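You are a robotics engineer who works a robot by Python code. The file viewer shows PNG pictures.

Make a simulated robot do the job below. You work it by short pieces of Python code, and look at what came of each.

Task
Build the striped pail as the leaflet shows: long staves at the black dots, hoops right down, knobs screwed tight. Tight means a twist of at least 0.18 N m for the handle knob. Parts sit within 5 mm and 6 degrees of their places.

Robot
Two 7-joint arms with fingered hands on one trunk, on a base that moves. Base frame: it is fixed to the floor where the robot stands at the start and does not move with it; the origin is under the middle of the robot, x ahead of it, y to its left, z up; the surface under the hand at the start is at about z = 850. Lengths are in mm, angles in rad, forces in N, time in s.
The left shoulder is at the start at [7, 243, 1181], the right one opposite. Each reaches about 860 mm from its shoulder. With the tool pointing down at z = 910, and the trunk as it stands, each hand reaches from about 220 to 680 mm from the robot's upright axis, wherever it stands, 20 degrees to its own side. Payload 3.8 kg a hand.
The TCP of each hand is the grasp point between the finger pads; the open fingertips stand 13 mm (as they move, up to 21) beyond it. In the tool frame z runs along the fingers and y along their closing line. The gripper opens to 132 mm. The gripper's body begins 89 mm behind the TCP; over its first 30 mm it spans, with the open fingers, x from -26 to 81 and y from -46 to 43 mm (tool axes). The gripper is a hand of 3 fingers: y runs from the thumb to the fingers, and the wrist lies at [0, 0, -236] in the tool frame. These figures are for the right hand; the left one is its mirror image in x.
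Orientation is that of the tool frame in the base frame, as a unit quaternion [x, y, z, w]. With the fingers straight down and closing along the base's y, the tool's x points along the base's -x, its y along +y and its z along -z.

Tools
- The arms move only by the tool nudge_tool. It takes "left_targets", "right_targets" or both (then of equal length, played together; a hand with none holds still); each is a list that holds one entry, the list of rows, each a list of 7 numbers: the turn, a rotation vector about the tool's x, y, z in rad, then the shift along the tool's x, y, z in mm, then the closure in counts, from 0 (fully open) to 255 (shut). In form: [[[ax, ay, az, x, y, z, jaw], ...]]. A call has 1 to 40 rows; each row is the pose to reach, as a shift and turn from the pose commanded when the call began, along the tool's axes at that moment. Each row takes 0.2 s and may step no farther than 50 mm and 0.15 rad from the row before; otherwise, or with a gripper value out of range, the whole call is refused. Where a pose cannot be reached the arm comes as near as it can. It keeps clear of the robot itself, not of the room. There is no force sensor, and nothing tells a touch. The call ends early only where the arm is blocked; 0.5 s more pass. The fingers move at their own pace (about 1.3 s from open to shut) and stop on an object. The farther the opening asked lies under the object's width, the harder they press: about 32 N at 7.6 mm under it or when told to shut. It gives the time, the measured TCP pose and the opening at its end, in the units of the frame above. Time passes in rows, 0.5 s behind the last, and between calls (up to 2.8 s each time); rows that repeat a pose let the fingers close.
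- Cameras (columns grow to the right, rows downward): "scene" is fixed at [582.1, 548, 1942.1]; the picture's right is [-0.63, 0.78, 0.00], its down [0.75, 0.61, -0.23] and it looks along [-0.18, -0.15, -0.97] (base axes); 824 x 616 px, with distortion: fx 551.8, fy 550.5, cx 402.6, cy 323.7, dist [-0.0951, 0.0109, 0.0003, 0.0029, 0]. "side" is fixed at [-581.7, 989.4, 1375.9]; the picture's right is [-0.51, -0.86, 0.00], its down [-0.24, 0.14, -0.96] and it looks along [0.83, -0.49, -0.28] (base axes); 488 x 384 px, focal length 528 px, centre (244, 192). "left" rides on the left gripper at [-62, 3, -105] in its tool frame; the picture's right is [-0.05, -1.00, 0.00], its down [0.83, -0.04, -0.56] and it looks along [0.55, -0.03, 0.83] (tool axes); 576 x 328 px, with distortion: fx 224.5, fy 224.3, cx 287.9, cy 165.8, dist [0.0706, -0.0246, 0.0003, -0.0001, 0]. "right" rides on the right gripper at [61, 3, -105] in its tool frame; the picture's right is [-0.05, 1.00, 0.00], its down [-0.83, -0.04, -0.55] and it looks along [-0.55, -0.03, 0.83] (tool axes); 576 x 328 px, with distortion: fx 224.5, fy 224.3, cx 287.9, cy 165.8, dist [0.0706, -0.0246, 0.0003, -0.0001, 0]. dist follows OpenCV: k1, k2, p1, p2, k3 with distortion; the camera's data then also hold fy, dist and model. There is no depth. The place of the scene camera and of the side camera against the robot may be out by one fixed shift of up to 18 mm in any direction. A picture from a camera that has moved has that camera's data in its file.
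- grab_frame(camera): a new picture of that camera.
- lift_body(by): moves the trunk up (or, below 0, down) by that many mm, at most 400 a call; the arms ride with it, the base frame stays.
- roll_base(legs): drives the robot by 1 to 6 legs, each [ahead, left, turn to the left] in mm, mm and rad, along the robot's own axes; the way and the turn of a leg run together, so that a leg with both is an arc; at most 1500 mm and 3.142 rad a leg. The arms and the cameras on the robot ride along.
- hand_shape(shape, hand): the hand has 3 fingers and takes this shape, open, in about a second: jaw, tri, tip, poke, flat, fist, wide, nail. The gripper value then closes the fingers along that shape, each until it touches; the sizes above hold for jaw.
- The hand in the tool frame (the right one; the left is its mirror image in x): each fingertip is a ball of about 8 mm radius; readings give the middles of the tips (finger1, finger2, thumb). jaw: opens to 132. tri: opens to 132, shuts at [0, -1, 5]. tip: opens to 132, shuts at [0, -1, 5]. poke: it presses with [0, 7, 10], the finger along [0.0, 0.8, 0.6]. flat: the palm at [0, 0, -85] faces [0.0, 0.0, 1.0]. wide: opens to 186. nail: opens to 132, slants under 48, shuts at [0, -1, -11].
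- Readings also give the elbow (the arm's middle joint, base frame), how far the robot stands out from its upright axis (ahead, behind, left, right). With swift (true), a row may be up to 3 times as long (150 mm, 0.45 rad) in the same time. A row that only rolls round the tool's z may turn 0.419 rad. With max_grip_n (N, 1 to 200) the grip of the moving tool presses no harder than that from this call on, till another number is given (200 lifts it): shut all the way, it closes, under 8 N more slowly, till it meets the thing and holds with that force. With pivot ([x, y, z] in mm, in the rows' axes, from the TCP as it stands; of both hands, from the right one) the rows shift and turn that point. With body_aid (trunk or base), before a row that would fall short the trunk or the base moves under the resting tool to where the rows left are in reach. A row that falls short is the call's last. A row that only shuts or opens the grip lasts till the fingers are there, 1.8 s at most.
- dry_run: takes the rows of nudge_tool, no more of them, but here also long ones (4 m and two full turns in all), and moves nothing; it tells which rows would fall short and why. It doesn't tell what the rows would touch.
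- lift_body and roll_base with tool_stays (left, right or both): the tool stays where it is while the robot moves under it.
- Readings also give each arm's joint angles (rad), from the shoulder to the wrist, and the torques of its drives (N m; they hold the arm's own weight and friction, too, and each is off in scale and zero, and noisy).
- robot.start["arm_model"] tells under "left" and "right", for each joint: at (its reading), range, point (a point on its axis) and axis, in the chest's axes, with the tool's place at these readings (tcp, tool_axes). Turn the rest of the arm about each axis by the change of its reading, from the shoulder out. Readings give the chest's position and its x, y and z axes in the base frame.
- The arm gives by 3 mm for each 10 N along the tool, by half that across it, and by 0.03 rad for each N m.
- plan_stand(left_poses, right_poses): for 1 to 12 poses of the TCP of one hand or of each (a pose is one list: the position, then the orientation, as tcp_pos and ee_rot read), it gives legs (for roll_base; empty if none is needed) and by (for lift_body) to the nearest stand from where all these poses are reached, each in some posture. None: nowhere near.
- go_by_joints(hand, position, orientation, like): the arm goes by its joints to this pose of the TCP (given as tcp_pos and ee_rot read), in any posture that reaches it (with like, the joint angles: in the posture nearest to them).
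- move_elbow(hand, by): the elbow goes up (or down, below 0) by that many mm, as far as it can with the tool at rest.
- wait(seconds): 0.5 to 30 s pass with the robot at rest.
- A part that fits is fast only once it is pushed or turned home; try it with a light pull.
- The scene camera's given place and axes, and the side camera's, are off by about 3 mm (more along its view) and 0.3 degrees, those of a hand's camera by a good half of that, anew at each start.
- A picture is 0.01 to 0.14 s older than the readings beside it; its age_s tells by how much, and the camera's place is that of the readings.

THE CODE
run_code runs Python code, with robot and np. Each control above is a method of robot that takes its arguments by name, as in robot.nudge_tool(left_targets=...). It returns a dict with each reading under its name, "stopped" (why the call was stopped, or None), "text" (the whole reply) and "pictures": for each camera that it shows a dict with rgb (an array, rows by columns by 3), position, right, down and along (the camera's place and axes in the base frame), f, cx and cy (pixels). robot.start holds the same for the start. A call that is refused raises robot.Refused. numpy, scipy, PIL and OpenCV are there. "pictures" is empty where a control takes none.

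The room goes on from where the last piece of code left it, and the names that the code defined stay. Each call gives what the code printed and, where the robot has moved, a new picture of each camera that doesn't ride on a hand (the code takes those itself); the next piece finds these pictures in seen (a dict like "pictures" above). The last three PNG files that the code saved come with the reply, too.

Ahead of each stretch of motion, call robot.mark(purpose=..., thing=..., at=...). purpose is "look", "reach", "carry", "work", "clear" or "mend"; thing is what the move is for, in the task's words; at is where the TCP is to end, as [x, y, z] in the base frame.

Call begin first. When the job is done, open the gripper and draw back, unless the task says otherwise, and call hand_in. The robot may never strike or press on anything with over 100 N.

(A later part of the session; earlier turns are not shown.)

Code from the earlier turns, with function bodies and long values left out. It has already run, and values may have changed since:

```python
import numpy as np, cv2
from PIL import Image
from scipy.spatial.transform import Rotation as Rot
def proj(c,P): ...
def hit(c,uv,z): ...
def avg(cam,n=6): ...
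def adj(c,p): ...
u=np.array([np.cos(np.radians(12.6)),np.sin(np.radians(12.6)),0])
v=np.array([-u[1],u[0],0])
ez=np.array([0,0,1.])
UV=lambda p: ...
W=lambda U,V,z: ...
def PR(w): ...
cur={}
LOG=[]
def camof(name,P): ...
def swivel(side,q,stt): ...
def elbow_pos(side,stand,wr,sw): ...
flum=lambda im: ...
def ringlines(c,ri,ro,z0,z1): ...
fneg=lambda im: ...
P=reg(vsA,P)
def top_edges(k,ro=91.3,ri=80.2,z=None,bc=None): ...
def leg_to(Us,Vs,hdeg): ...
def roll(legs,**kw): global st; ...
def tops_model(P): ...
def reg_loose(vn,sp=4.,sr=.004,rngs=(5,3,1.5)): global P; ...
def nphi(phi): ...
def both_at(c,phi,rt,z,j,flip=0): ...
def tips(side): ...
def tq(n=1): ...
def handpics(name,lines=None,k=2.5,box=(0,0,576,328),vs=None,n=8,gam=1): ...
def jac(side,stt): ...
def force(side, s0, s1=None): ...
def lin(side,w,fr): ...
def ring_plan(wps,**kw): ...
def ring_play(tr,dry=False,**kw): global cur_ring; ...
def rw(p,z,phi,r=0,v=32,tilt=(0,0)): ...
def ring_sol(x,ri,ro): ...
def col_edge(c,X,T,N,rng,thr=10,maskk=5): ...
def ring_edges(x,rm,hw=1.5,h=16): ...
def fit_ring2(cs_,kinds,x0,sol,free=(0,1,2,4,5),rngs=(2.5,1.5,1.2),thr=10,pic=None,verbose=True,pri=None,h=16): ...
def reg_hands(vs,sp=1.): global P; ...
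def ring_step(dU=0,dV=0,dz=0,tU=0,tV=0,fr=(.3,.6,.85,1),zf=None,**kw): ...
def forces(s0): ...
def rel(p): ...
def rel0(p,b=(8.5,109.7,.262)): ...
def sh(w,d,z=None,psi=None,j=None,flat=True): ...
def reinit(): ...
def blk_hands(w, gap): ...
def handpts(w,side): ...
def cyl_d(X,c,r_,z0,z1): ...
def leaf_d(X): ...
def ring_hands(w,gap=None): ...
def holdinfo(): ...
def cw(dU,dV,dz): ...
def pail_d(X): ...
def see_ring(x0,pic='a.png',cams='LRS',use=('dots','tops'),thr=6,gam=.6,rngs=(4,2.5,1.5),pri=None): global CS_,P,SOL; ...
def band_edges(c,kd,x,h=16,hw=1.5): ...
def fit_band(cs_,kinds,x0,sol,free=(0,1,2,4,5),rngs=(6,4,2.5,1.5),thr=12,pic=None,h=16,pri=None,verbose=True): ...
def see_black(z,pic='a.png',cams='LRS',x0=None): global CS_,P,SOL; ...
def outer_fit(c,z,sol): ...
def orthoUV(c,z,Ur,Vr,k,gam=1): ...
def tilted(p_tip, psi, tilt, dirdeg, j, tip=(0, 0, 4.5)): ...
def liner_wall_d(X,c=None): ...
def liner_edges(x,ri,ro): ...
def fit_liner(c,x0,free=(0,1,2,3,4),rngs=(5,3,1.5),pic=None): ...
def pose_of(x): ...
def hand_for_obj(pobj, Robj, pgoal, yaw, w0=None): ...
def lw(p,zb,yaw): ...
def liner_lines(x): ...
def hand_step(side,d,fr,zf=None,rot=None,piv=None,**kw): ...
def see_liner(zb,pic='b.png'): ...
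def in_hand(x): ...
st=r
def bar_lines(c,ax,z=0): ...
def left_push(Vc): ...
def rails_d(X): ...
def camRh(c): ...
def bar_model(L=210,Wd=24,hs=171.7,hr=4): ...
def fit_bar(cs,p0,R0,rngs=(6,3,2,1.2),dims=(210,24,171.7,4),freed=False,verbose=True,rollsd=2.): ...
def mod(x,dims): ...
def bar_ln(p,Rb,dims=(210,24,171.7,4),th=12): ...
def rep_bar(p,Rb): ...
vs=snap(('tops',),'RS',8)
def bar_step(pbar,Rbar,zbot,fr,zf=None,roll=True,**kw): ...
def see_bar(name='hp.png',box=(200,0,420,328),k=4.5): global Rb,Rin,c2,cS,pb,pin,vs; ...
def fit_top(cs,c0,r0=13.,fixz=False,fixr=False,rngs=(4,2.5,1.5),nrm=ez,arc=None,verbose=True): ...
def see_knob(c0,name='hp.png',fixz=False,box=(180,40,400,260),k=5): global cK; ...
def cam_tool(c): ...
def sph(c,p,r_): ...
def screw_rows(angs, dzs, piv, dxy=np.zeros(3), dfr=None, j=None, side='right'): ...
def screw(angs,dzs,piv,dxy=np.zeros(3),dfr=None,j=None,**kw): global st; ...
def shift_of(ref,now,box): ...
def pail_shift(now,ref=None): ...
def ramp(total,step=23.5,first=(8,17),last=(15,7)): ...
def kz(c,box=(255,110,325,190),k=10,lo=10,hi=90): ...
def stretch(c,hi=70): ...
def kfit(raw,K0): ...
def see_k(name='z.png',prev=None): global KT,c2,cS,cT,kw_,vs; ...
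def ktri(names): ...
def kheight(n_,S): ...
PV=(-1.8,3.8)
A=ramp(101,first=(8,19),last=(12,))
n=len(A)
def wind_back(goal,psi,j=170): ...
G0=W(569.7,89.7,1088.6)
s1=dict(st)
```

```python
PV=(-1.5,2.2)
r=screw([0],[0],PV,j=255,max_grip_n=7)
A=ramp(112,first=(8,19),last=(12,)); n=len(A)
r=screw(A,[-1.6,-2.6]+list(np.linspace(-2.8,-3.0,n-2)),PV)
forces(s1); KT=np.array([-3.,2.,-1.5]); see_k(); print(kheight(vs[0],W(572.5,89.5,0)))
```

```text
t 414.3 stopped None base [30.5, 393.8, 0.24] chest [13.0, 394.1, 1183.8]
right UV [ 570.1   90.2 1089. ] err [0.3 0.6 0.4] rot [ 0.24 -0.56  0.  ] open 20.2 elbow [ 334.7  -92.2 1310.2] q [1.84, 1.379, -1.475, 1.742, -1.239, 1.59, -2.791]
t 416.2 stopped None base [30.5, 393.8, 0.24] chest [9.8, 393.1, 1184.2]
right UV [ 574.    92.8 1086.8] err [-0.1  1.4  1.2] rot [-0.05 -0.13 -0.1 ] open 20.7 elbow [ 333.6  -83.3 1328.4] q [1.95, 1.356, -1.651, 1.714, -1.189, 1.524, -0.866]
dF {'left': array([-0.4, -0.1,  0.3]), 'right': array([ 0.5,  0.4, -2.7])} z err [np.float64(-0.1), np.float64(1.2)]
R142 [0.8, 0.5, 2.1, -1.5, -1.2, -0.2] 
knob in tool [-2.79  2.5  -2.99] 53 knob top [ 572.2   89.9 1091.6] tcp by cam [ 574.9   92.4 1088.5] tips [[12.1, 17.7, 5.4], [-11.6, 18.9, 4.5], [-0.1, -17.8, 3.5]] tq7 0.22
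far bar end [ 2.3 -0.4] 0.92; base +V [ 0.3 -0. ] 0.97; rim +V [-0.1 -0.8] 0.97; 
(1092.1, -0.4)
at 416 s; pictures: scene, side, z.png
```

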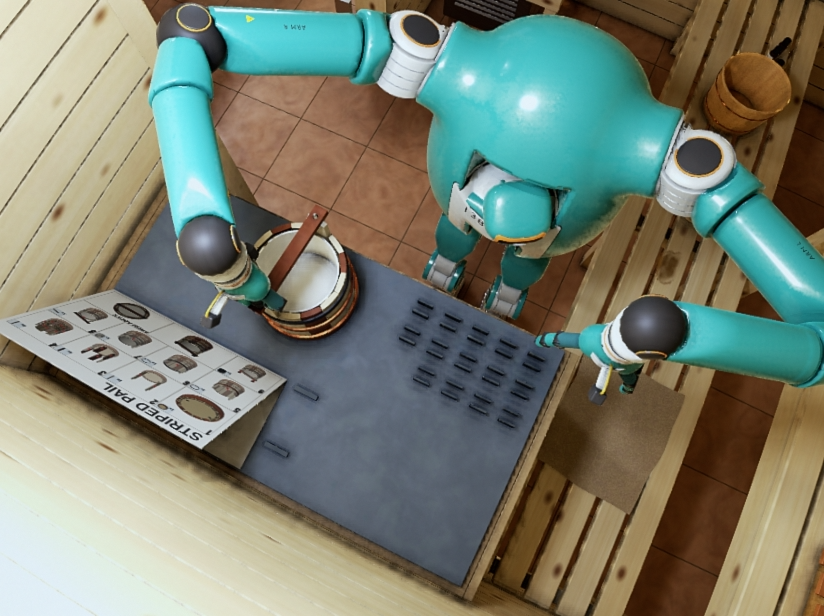

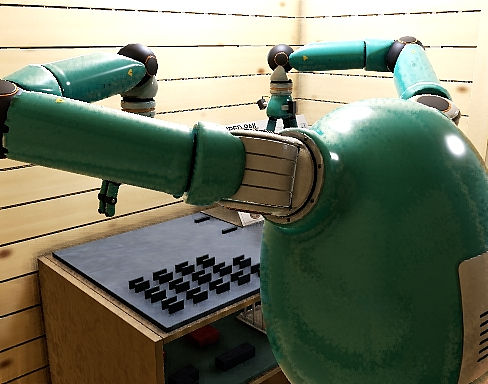

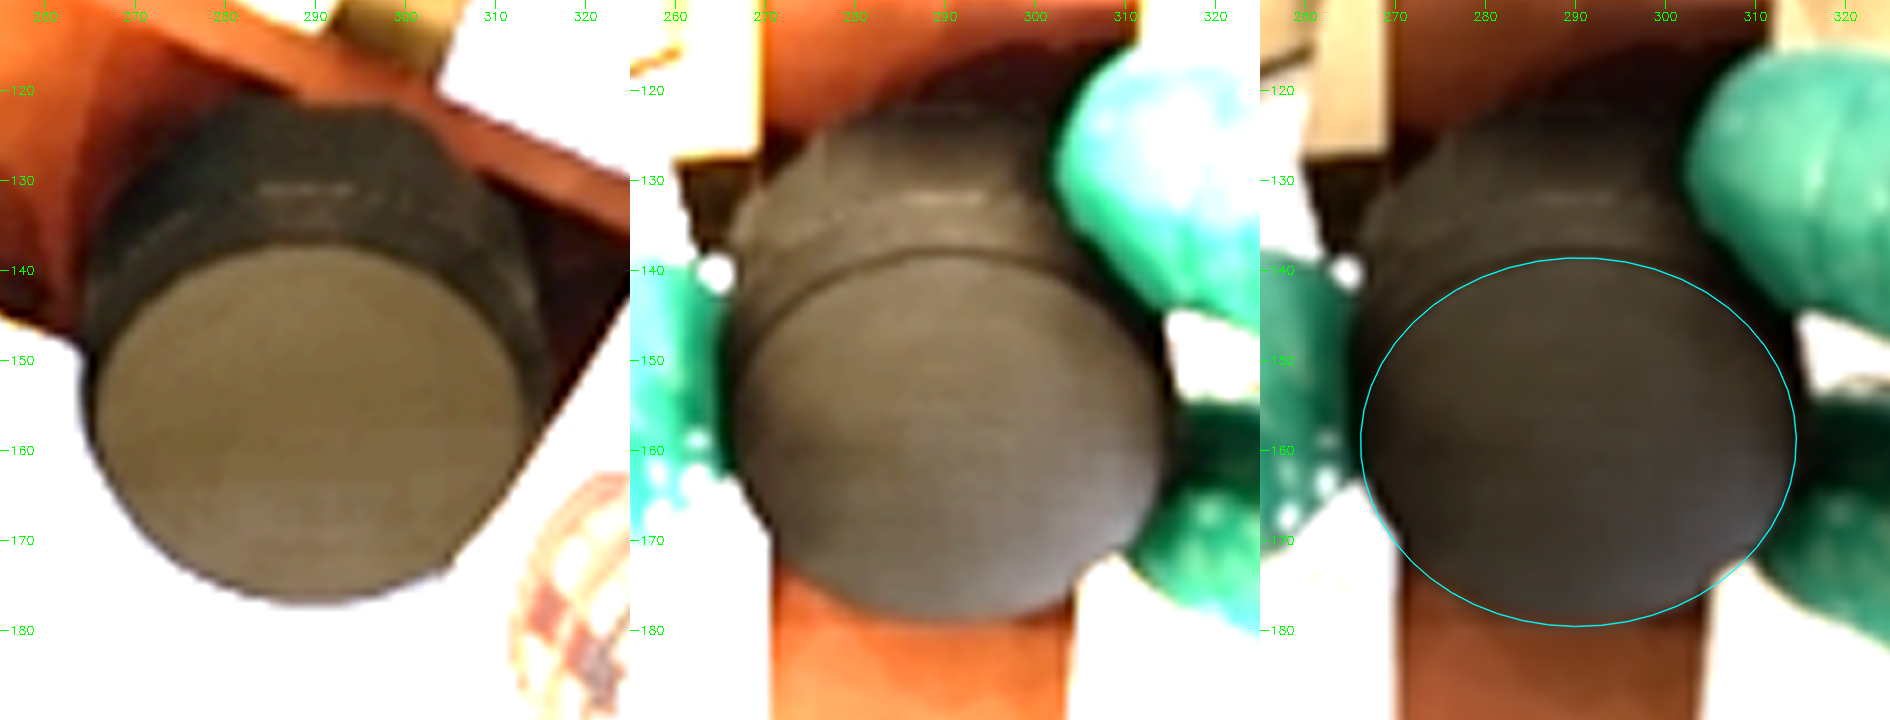

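```python
A=ramp(112,first=(8,19),last=(12,)); n=len(A)
r=screw(A,list(np.linspace(-.2,-.6,n)),PV,dxy=-v*.3-u*.3,dfr=[1]*n)
forces(s1); see_k(); print(kheight(vs[0],W(572.5,89.5,0)))
```

```text
t 417.9 stopped None base [30.5, 393.8, 0.24] chest [11.9, 393.3, 1183.4]
right UV [ 573.9   88.3 1086.3] err [-0.   1.7  1.3] rot [ 0.39 -0.16 -0.19] open 20.8 elbow [ 328.9  -76.7 1346.5] q [2.101, 1.36, -1.85, 1.717, -1.126, 1.445, 1.044]
dF {'left': array([ 0. , -0.1, -1. ]), 'right': array([ 1.2,  0.2, -5. ])} z err [np.float64(0.4), np.float64(1.3)]
R143 [0.8, -0.4, 2.1, 0.3, -0.0, -0.1] 
knob in tool [-3.93  2.44 -0.72] 61 knob top [ 573.9   91.8 1089.1] tcp by cam [ 574.7   87.2 1088.3] tips [[12.1, 17.7, 5.4], [-11.6, 18.9, 4.5], [-0.1, -17.8, 3.5]] tq7 0.23
far bar end [ 1.7 -0.2] 0.94; base +V [ 0.2 -0. ] 0.97; rim +V [-0.1 -0.9] 0.97; 
(1093.2, -0.4)
at 418 s; pictures: scene, side, z.png
```

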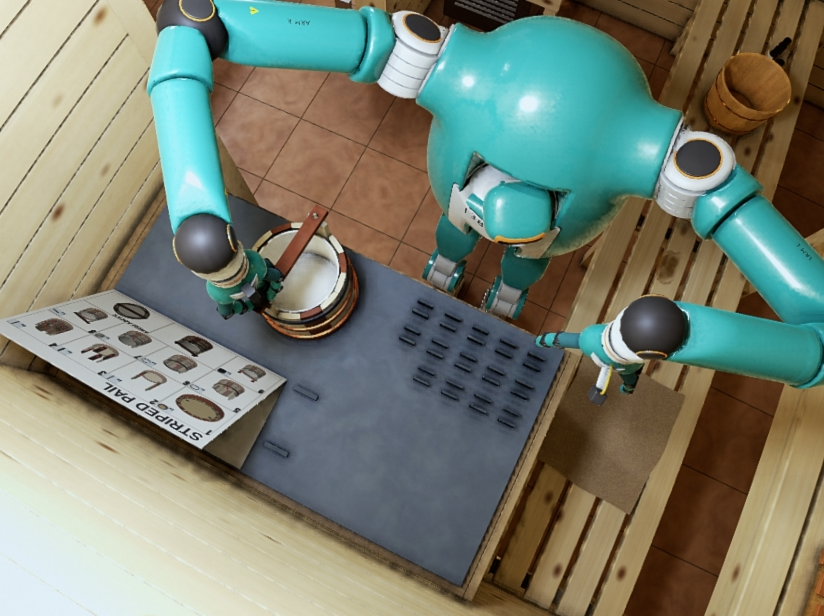

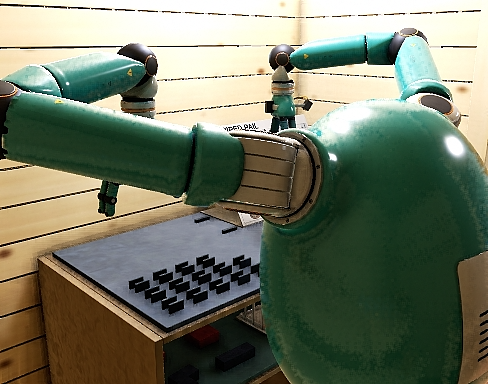

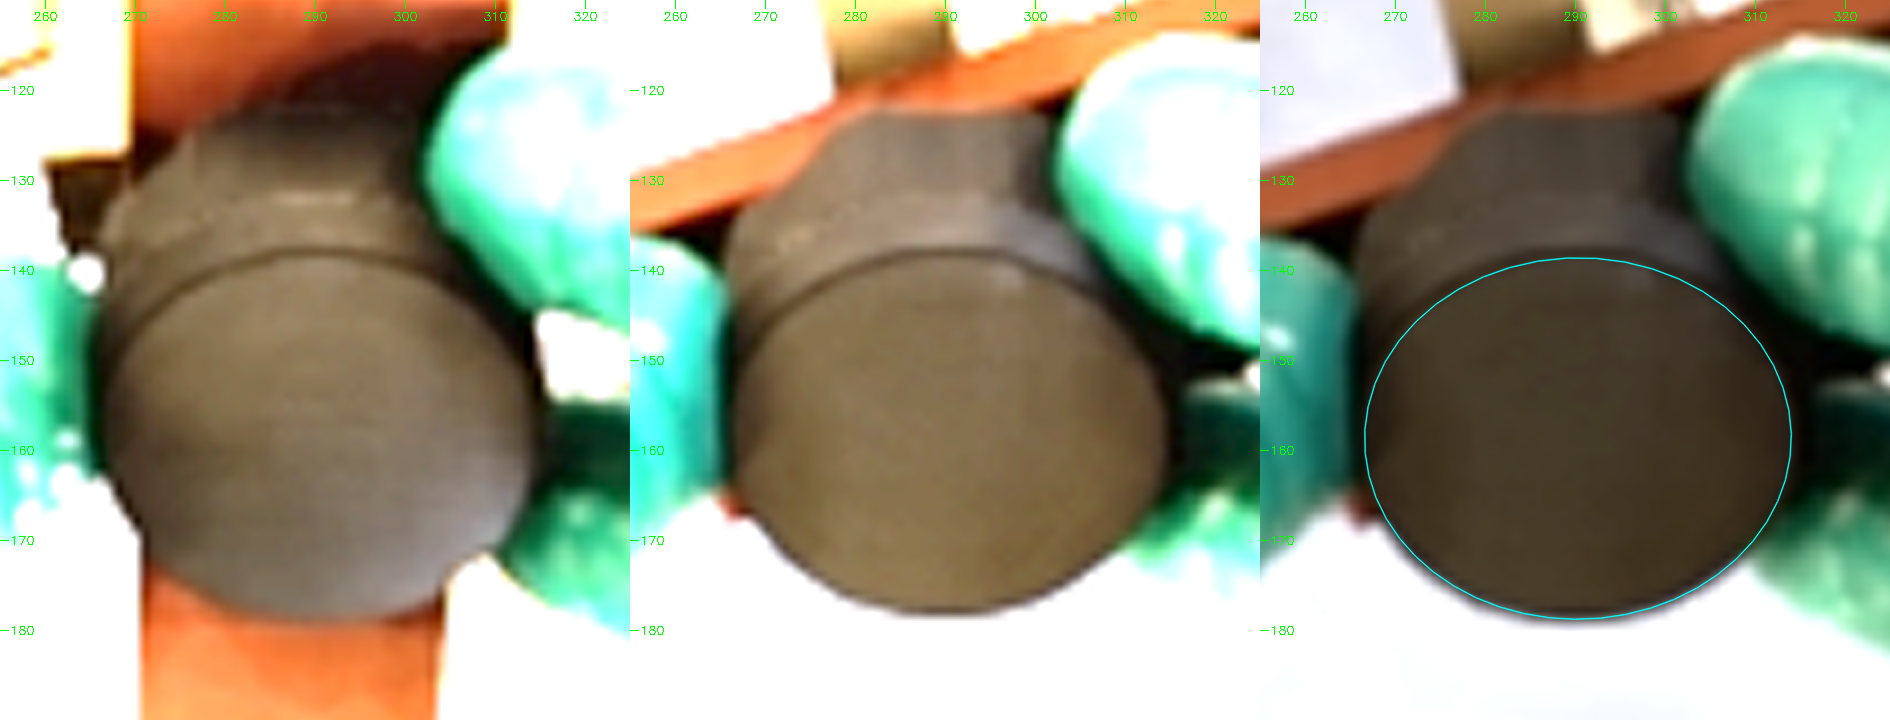

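```python
def patch(c,z,Ur,Vr,k=8):
    Us=np.arange(Ur[0],Ur[1],1/k); Vs=np.arange(Vr[0],Vr[1],1/k); Ug,Vg=np.meshgrid(Us,Vs,indexing='xy')
    uv=proj(c,Ug[...,None]*u+Vg[...,None]*v+ez*z).astype(np.float32); return cv2.remap(c['rgb'],uv[...,0],uv[...,1],cv2.INTER_CUBIC)
names=['R128','R132','R137','R141']; ims=[patch(camof(n_,P),1060.,(560,590),(95,120)) for n_ in names]
Image.fromarray(cv2.resize(np.hstack(ims),None,fx=2,fy=2)).save('z.png')
g=[cv2.cvtColor(i,cv2.COLOR_RGB2GRAY).astype(np.float32) for i in ims]
for n_,gi in zip(names,g):
    x0,y0,x1,y1=35,75,185,150; M=np.array([[1,0,x0],[0,1,y0]],np.float32)
    cc,M=cv2.findTransformECC(g[0][y0:y1,x0:x1],gi,M,cv2.MOTION_TRANSLATION,(3,200,1e-7),None,1); d=np.array([M[0,2]-x0,M[1,2]-y0])/8
    print(n_,d.round(2),round(cc,3),kheight(n_,W(572.5+d[0],89.5+d[1],0)))
```

```text
R128 [0. 0.] 1.0 (1093.6, -0.3)
R132 [-0.09  0.11] 0.992 (1093.3, -0.4)
R137 [0.05 0.46] 0.991 (1092.3, -0.5)
R141 [-0.25  0.75] 0.984 (1091.6, -0.4)
at 418 s; pictures: z.png
```

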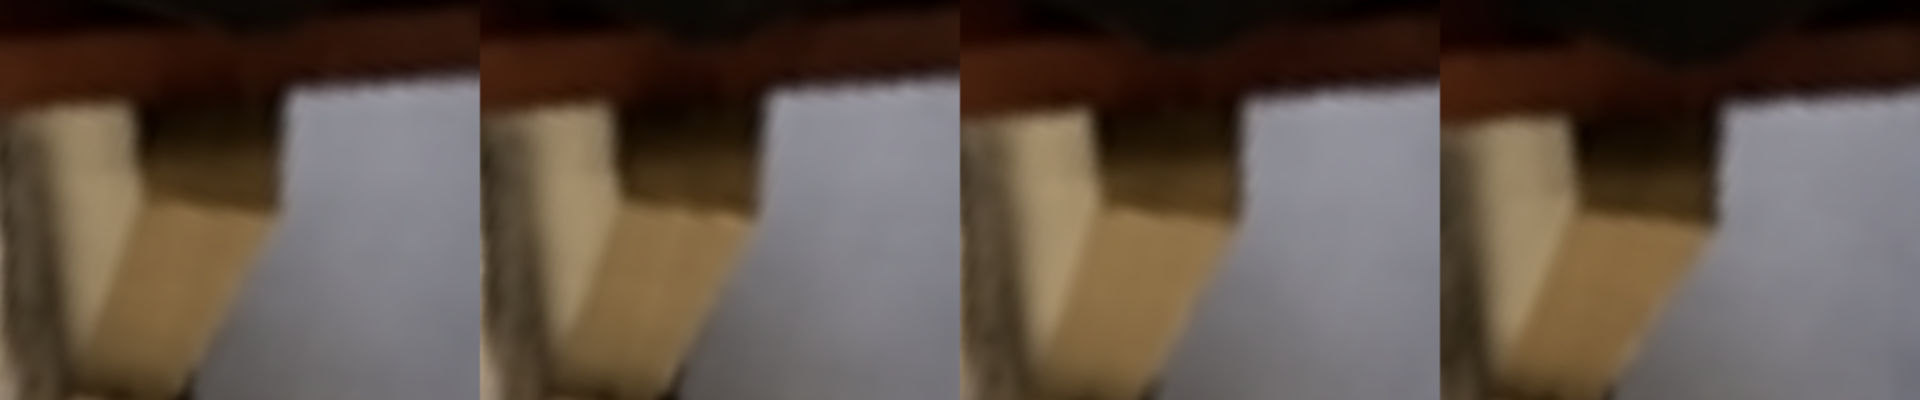

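```python
A=ramp(105,first=(8,19),last=(12,)); n=len(A)
r=screw(A,list(np.linspace(0,-.2,n)),PV,dxy=-u*.4-v*.6,dfr=[.6]+[1]*(n-1))
forces(s1); see_k(); print(kheight(vs[0],W(572.5,89.5,0)))
```

```text
t 419.6 stopped None base [30.5, 393.8, 0.24] chest [8.7, 392.0, 1186.2]
right UV [ 570.4   88.2 1085. ] err [1.1 1.1 0.2] rot [ 0.27 -0.73 -0.07] open 20.8 elbow [ 320.2  -71.1 1372.3] q [2.232, 1.332, -2.054, 1.731, -1.065, 1.354, 2.841]
dF {'left': array([-0.1, -0.2, -0.8]), 'right': array([-0.1, -0.5, -2.4])} z err [np.float64(0.0), np.float64(0.2)]
R144 [-0.3, -0.2, 0.2, 0.3, 0.3, 0.0] 
knob in tool [-4.05  2.09 -1.21] 62 knob top [ 573.9   86.9 1087.1] tcp by cam [ 569.3   87.6 1085.9] tips [[12.1, 17.7, 5.4], [-11.2, 20.2, 4.2], [-0.1, -17.8, 3.5]] tq7 0.21
far bar end [2.7 1.9] 0.86; base +V [ 0.3 -0.5] 0.97; rim +V [-0.1 -1. ] 0.97; 
(1091.3, -1.2)
at 420 s; pictures: scene, side, z.png
```

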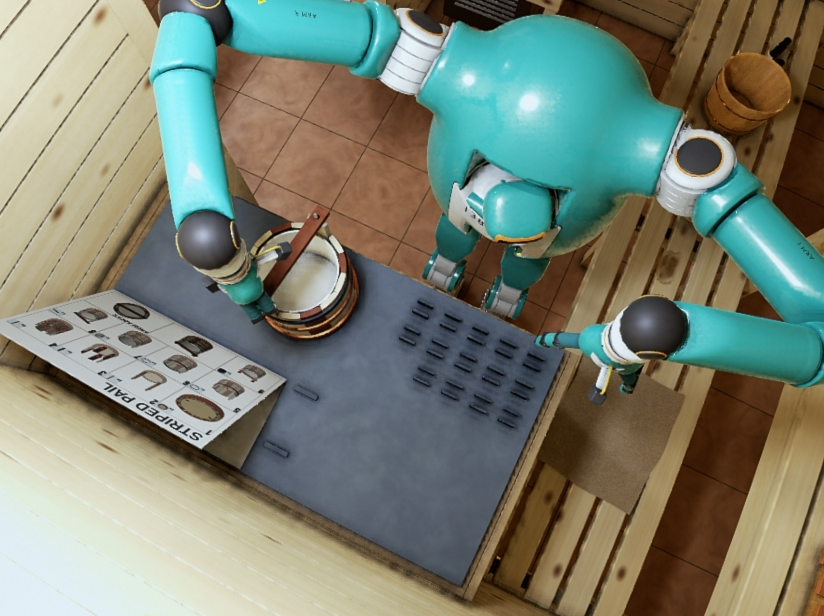

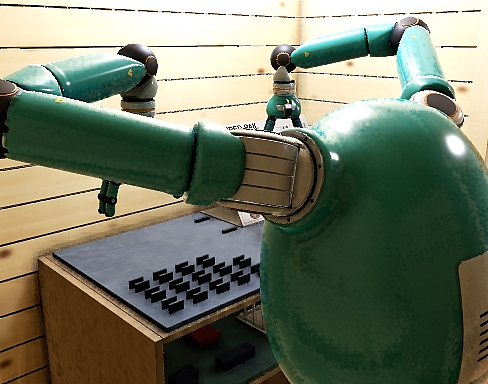

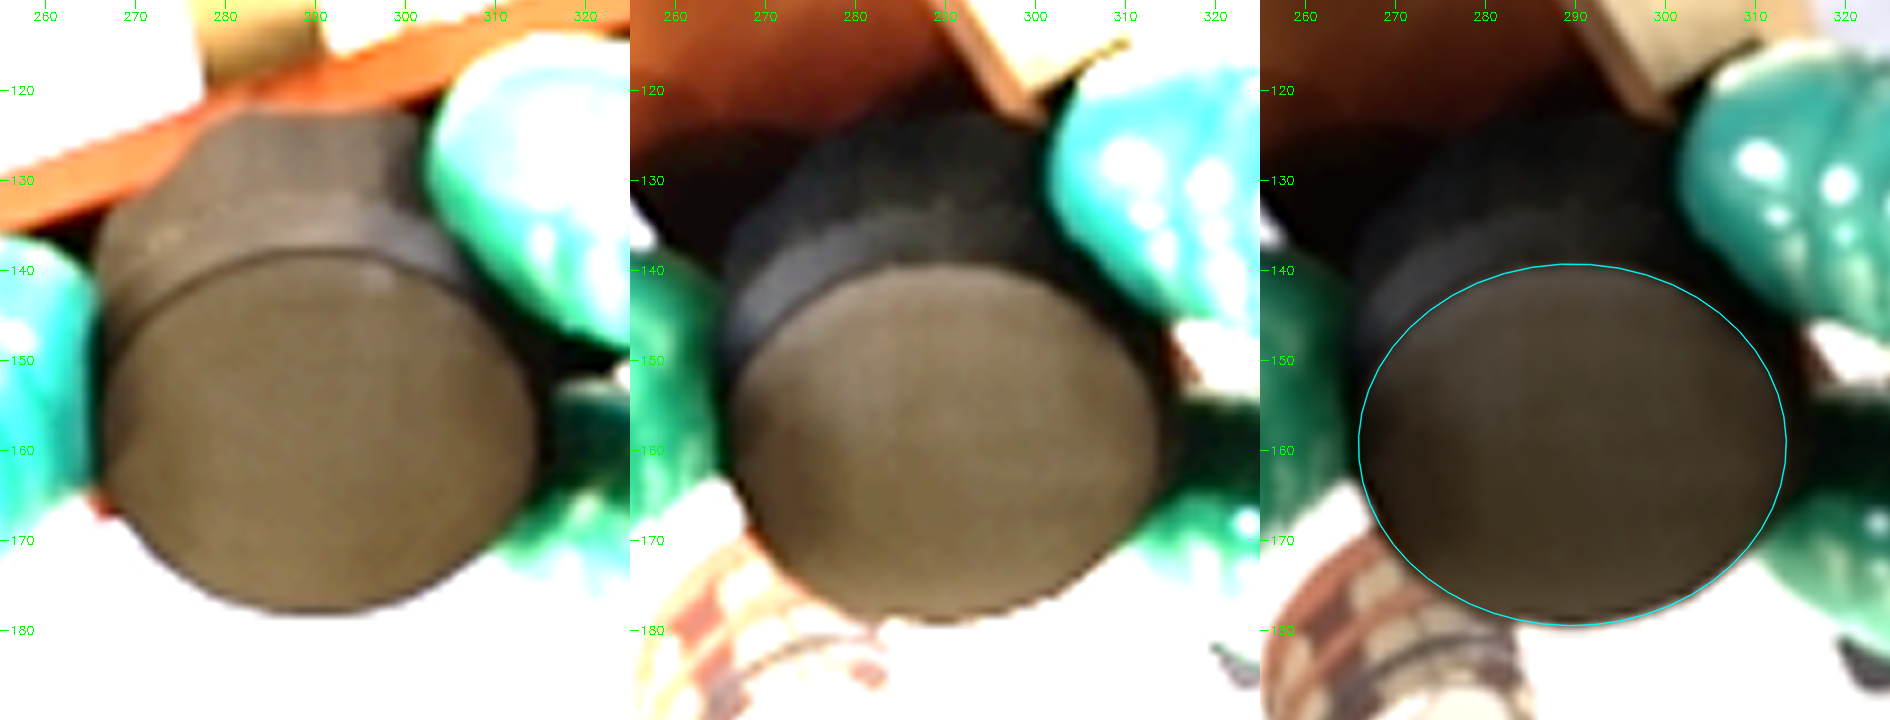

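```python
r=wind_back(W(574.3,90.8,1087.8),196)
KT=np.array([-2.8,2.,0]); see_k(); print(kheight(vs[0],W(572.5,89.5,0))); s1=dict(st)
```

```text
t 423.5 stopped None base [30.5, 393.8, 0.24] chest [11.6, 392.6, 1184.0]
right UV [ 574.9   91.  1088.9] err [0.5 0.3 1.1] rot [-0.   -0.47  0.21] open 43.2 elbow [ 336.   -84.6 1325.9] q [1.953, 1.363, -1.635, 1.719, -1.194, 1.532, -0.902]
R145 [0.8, 1.6, 0.9, -1.5, -1.0, -0.3] 
knob in tool [-5.06  2.53  0.01] 58 knob top [ 571.    89.4 1089.6] tcp by cam [ 575.9   92.2 1089.6] tips [[11.9, 30.1, 5.5], [-12.3, 29.9, 5.2], [-0.3, -30.5, 3.6]] tq7 0.25
far bar end [2.2 0.2] 0.93; base +V [ 0.3 -0.2] 0.99; rim +V [ 0.1 -0.5] 0.98; 
(1092.0, 0.1)
at 424 s; pictures: scene, side, z.png
```

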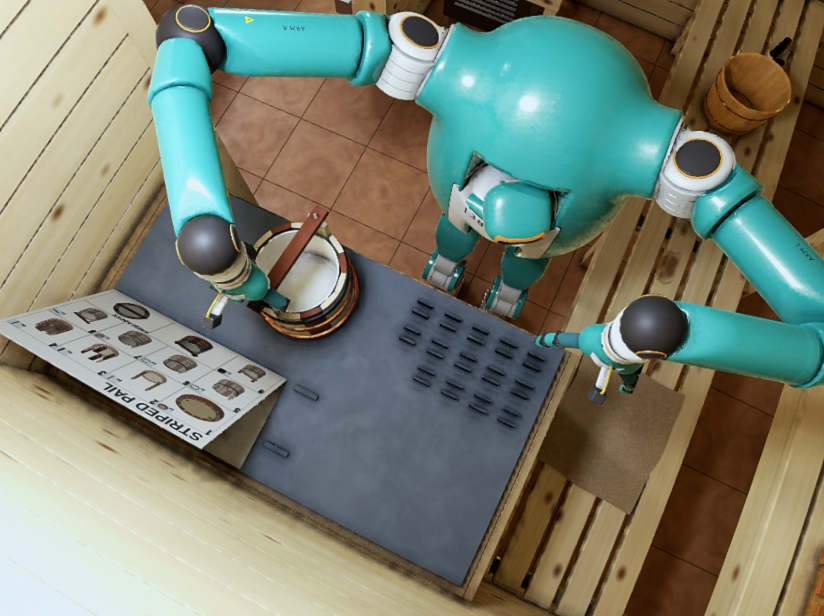

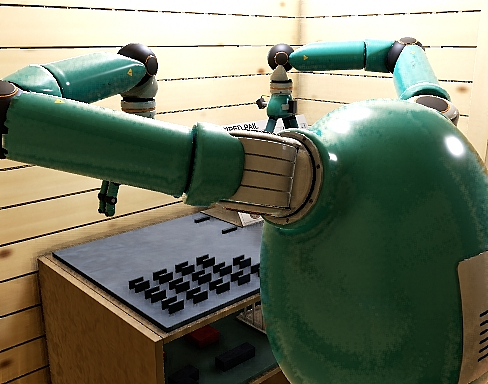

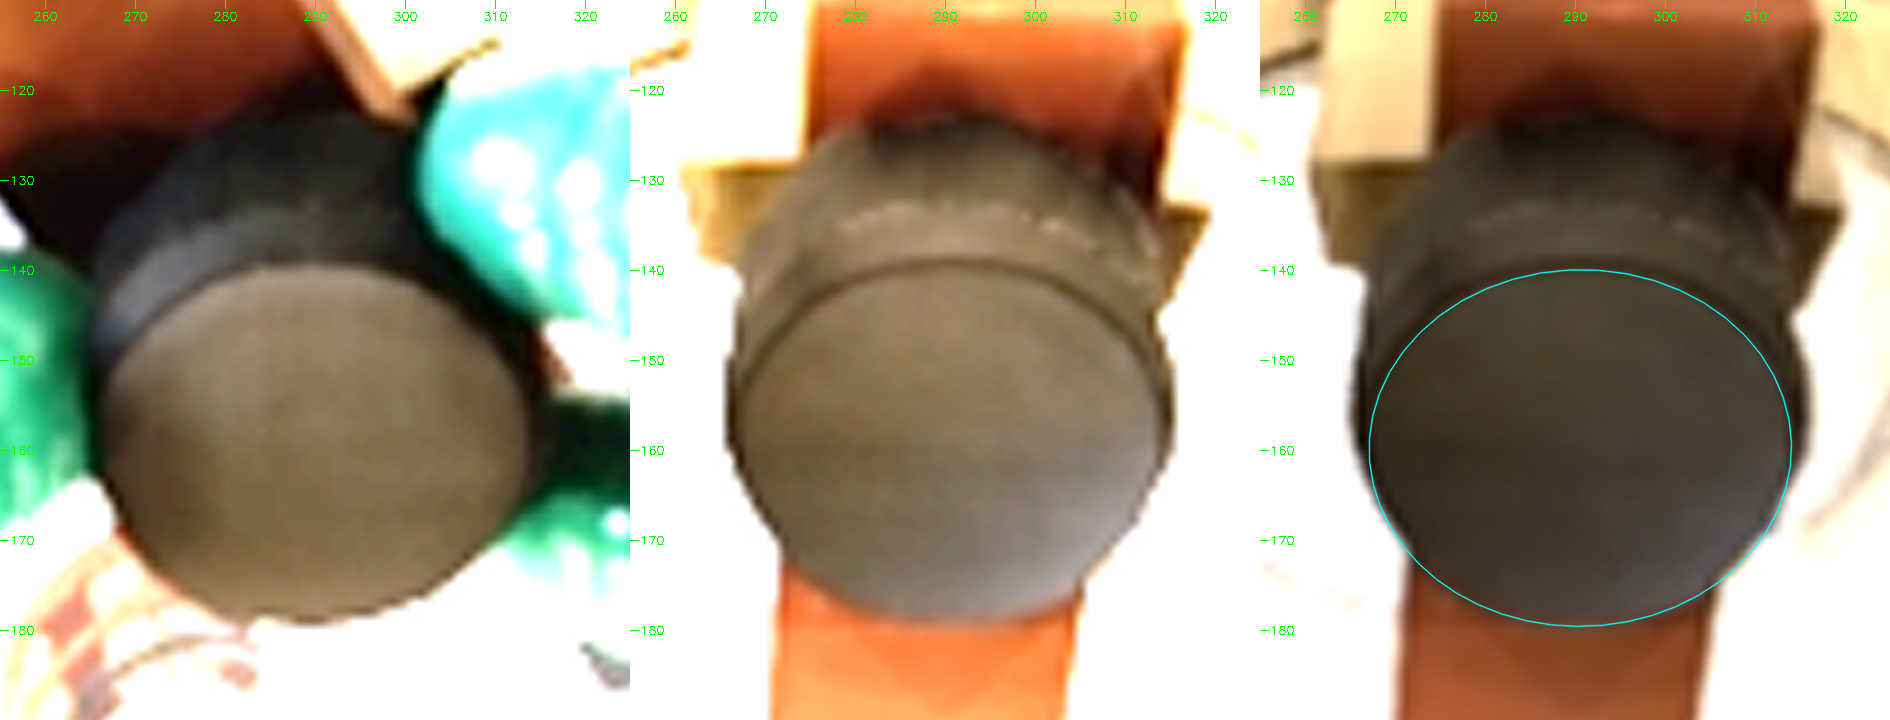

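```python
Rr=PR(cur['right']); PV=(-1.8,2.2)
r=screw([0,0],[0,0],PV,dxy=Rr.apply([-1.3,.2,0]),j=[185,255],max_grip_n=20)
print(r['right_joint torques'][6])
cSref=adj(avg('scene',2),np.array([P['cS%d'%i] for i in range(6)]))
def pail_move(ref):
    now=avg('scene',2); out=[]
    for box,z in(((305,202,332,226),1072.),((325,305,362,340),890.),((335,250,362,300),990.)):
        d,cc=shift_of(ref,now,box); c0=np.array([(box[0]+box[2])/2,(box[1]+box[3])/2]); out.append(UV(hit(ref,c0+d,z)-hit(ref,c0,z))[:2])
    return np.array(out)
import io,contextlib
def tstep(a,dz=0):
    with contextlib.redirect_stdout(io.StringIO()): r=screw([a*.5,a],[dz*.6,dz],PV)
    m=pail_move(cSref); e=np.degrees((Rot.from_quat(r['right_ee_rot'])*PR(cur['right']).inv()).as_rotvec())[2]
    print('psi',cur['right'][3].round(0),'tq7',r['right_joint torques'][6],'lag',e.round(2),'F',UV(force('right',s1)),'moves',m.tolist(),r['right_fingertips'],r['stopped']); return r['right_joint torques'][6],m
for i in range(3):
    tq,m=tstep(12,-2.5 if i==0 else 0)
    if abs(tq-.17)>.25 or not(np.abs(m[1:]).max()<2.5): break
see_k()
```

```text
t 425.0 stopped None base [30.5, 393.8, 0.24] chest [11.7, 392.6, 1184.0]
right UV [ 571.6   89.9 1087.8] err [-1.3 -0.9 -0. ] rot [-0.02 -0.36 -0.13] open 19.9 elbow [ 335.4  -84.8 1329.5] q [1.955, 1.368, -1.635, 1.724, -1.194, 1.532, -0.897]
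0.23
psi 184.0 tq7 0.21 lag -0.1 F [ 0.  -0.  -1.6] moves [[0.1, 0.5], [-0.0, -0.1], [-0.2, -0.4]] [[12.4, 16.0, 4.5], [-12.6, 17.9, 4.7], [-0.1, -18.0, 3.0]] None
psi 172.0 tq7 0.2 lag -0.03 F [-0.2 -0.1  0. ] moves [[0.0, 0.7], [0.1, -0.1], [-0.3, -0.3]] [[12.4, 16.0, 4.5], [-12.6, 17.9, 4.7], [0.3, -17.0, 3.4]] None
psi 160.0 tq7 0.24 lag -0.03 F [-0.5  0.1  0.4] moves [[0.2, 0.7], [-0.0, -0.2], [-0.2, -0.4]] [[12.4, 16.0, 4.5], [-12.6, 17.9, 4.7], [0.3, -17.0, 3.4]] None
R146 [2.3, 0.1, 2.4, -0.6, -1.3, 0.1] 
knob in tool [-3.73  2.6  -0.89] 44 knob top [ 571.7   88.6 1089.1] tcp by cam [ 576.2   88.8 1088.2] tips [[12.4, 16.0, 4.5], [-12.6, 17.9, 4.7], [0.3, -17.0, 3.4]] tq7 0.24
far bar end [2.3 0. ] 0.92; base +V [ 0.3 -0.3] 0.98; rim +V [-0.  -0.7] 0.98;
at 427 s; pictures: scene, side, z.png
```

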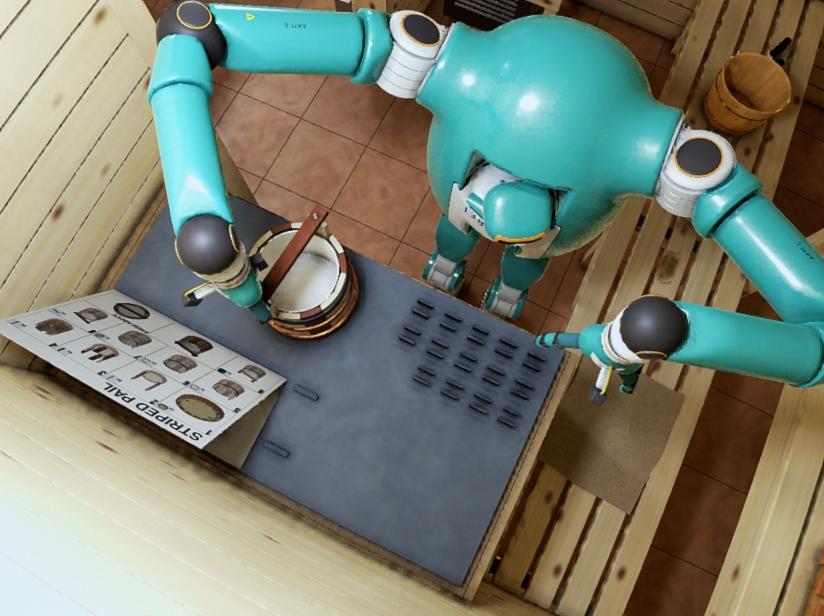

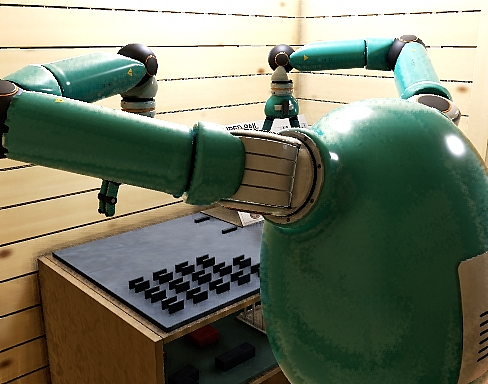

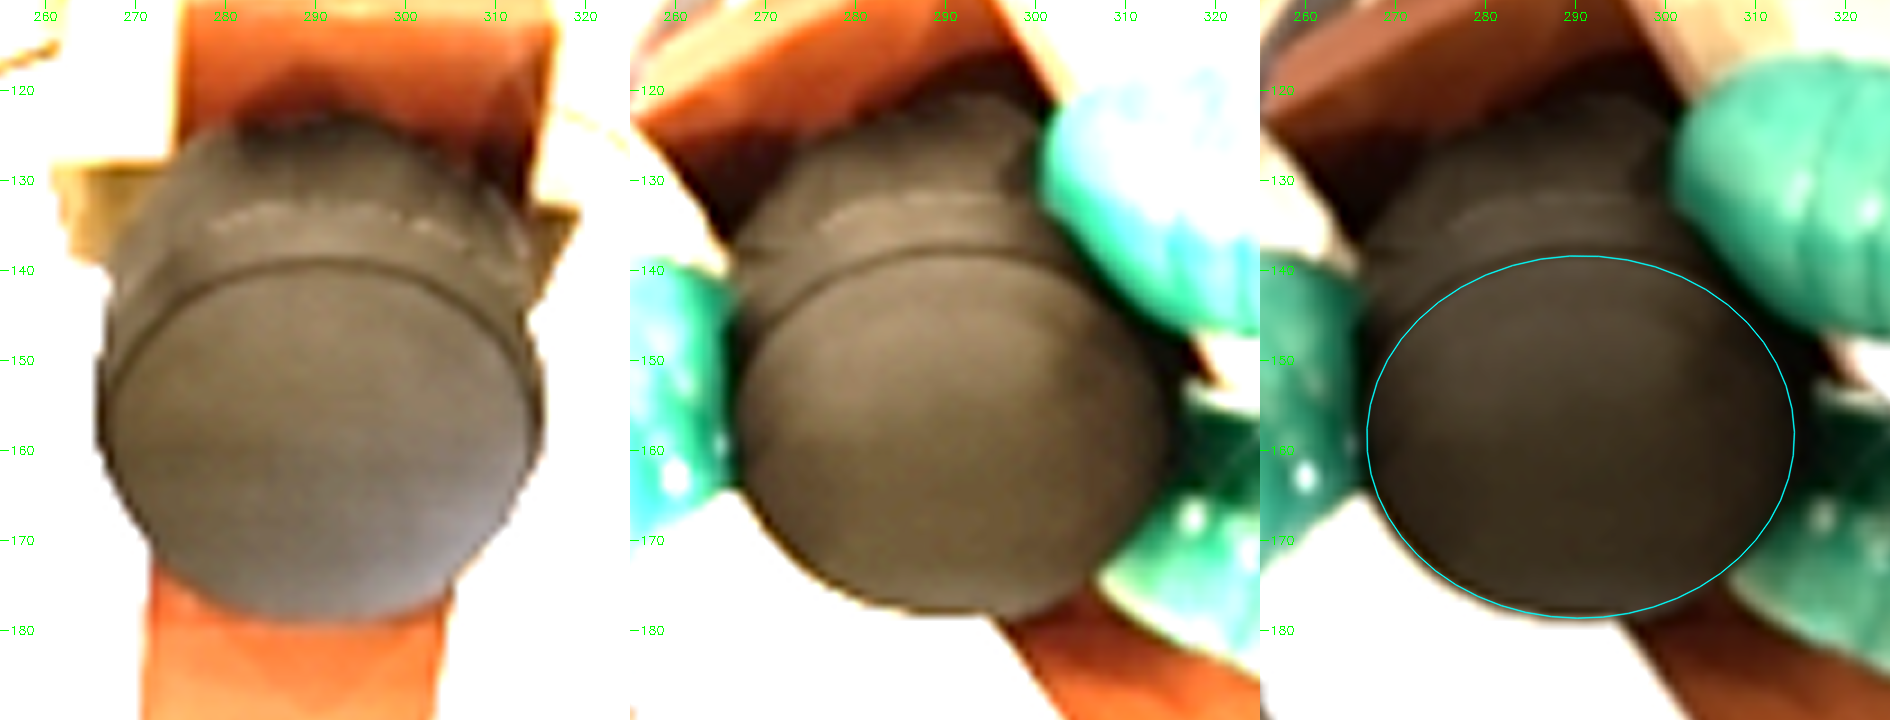

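```python
for i in range(8):
    tq,m=tstep(22,-1.3 if i==0 else 0)
    if abs(tq-.17)>.14 or not(np.abs(m[1:]).max()<2.) or not(np.abs(m[0]).max()<4): break
see_k()
```

```text
psi 138.0 tq7 0.43 lag 0.06 F [ 0.6  0.  -5.4] moves [[0.4, 2.4], [0.0, -0.0], [0.1, -0.1]] [[12.4, 16.0, 4.5], [-12.6, 17.9, 4.7], [0.3, -17.0, 3.4]] None
R147 [2.0, -0.4, 1.5, 0.2, -0.5, 0.4] 
knob in tool [-3.75  2.72 -0.98] 52 knob top [ 572.    88.8 1088.7] tcp by cam [ 576.4   87.3 1087.8] tips [[12.4, 16.0, 4.5], [-12.6, 17.9, 4.7], [0.3, -17.0, 3.4]] tq7 0.43
far bar end [2.8 1.8] 0.91; base +V [ 0.3 -0.2] 0.99; rim +V [ 0.3 -0.4] 0.98;
at 428 s; pictures: scene, side, z.png
```

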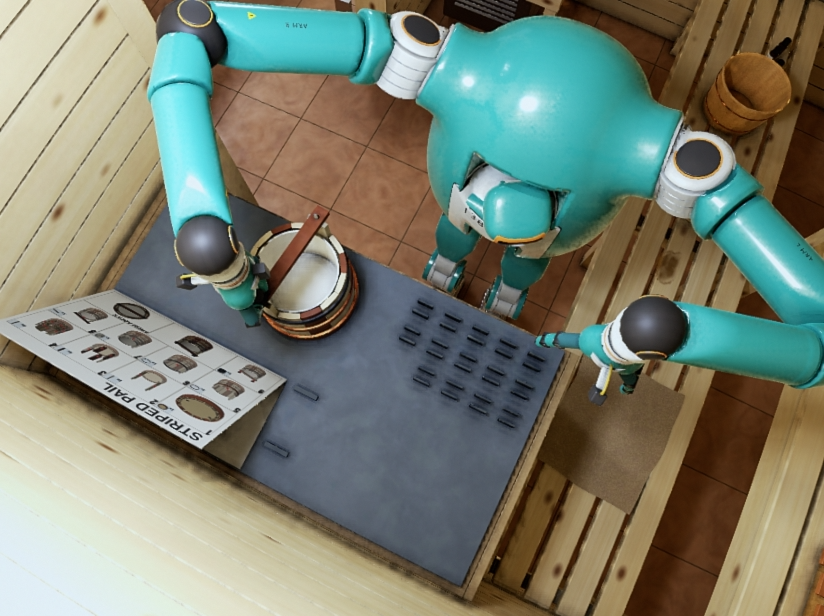

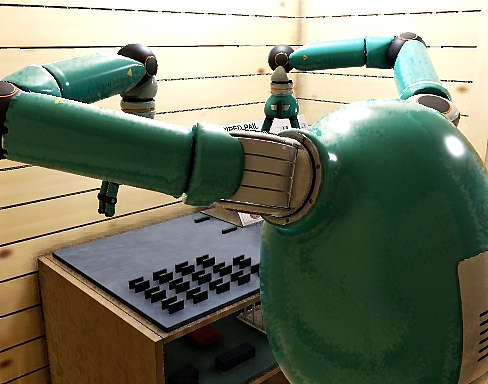

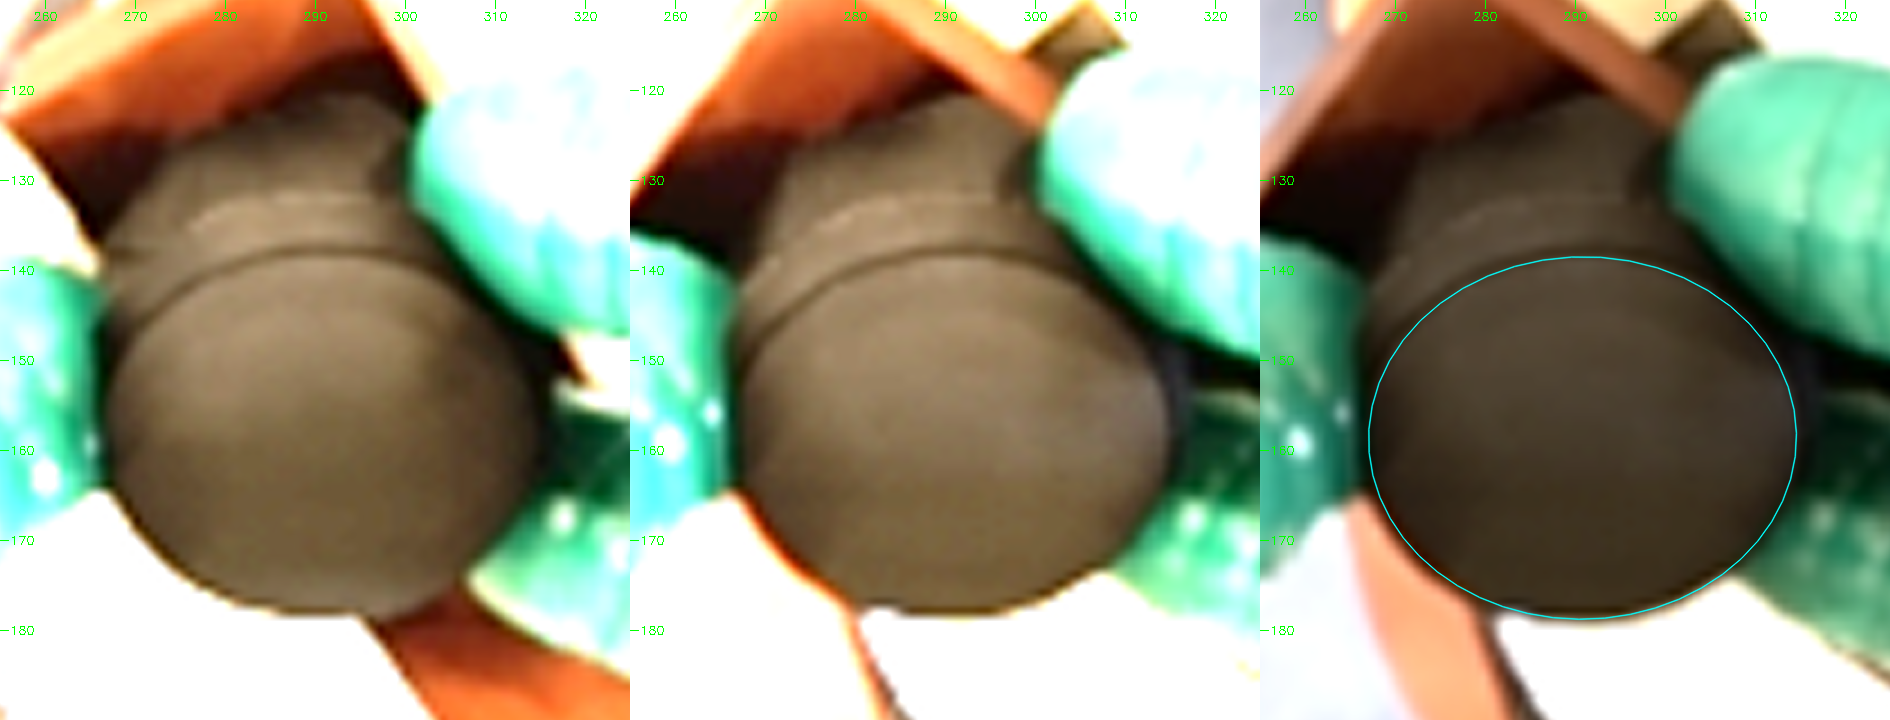

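```python
T=[]
for i in range(4):
    r=robot.wait(seconds=.5); T.append(r['right_joint torques'][6])
st=r; print(T,np.mean(T),r['clock'])
base=[l[2]['right_joint torques'][6] for l in LOG if 360<l[0]<425.1]; print(np.mean(base),np.std(base),len(base))
```

```text
[0.39, 0.39, 0.33, 0.33] 0.36000000000000004 430.3
0.179 0.04975607165629806 30
at 430 s; pictures: scene, side
```

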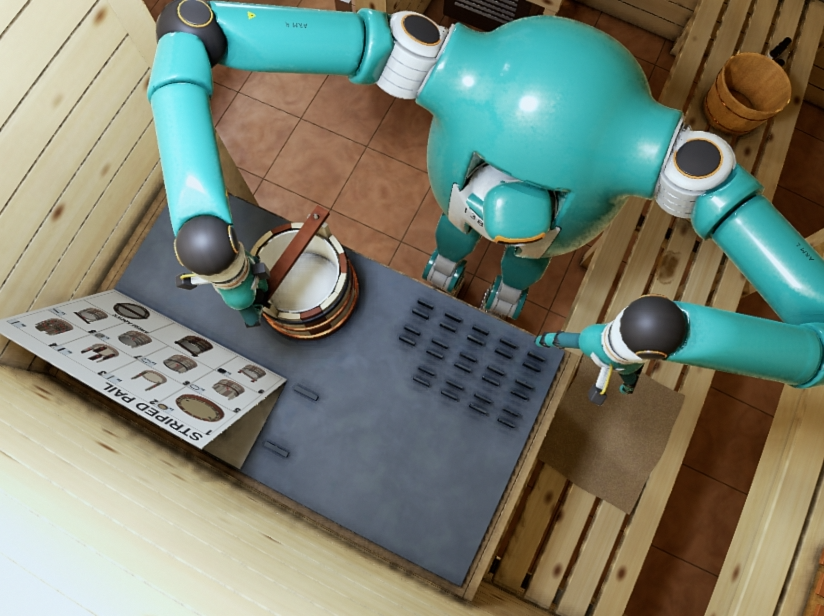

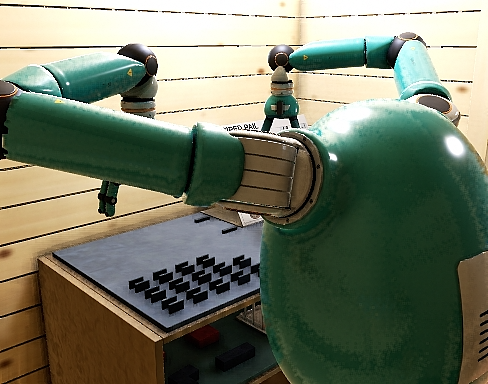

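```python
tq,m=tstep(10)
T=[tq]
for i in range(2):
    r=robot.wait(seconds=.5); T.append(r['right_joint torques'][6])
st=r; print(T,np.mean(T)); see_k()
```

```text
psi 128.0 tq7 0.5 lag 0.56 F [ 0.1  0.1 -4.3] moves [[0.5, 3.0], [0.2, -0.1], [0.1, 0.0]] [[12.4, 16.0, 4.5], [-12.6, 17.9, 4.7], [0.3, -17.0, 3.4]] None
[0.5, 0.5, 0.51] 0.5033333333333333
R148 [1.9, -1.0, 1.4, -0.5, 1.8, 0.3] 
knob in tool [-3.47  2.54 -1.65] 52 knob top [ 572.3   88.2 1089.4] tcp by cam [ 576.1   86.2 1087.7] tips [[12.4, 16.0, 4.5], [-12.6, 17.9, 4.7], [0.3, -17.0, 3.4]] tq7 0.51
far bar end [2.7 2.3] 0.89; base +V [ 0.4 -0.3] 0.99; rim +V [ 0.3 -0.4] 0.98;
at 432 s; pictures: scene, side, z.png
```

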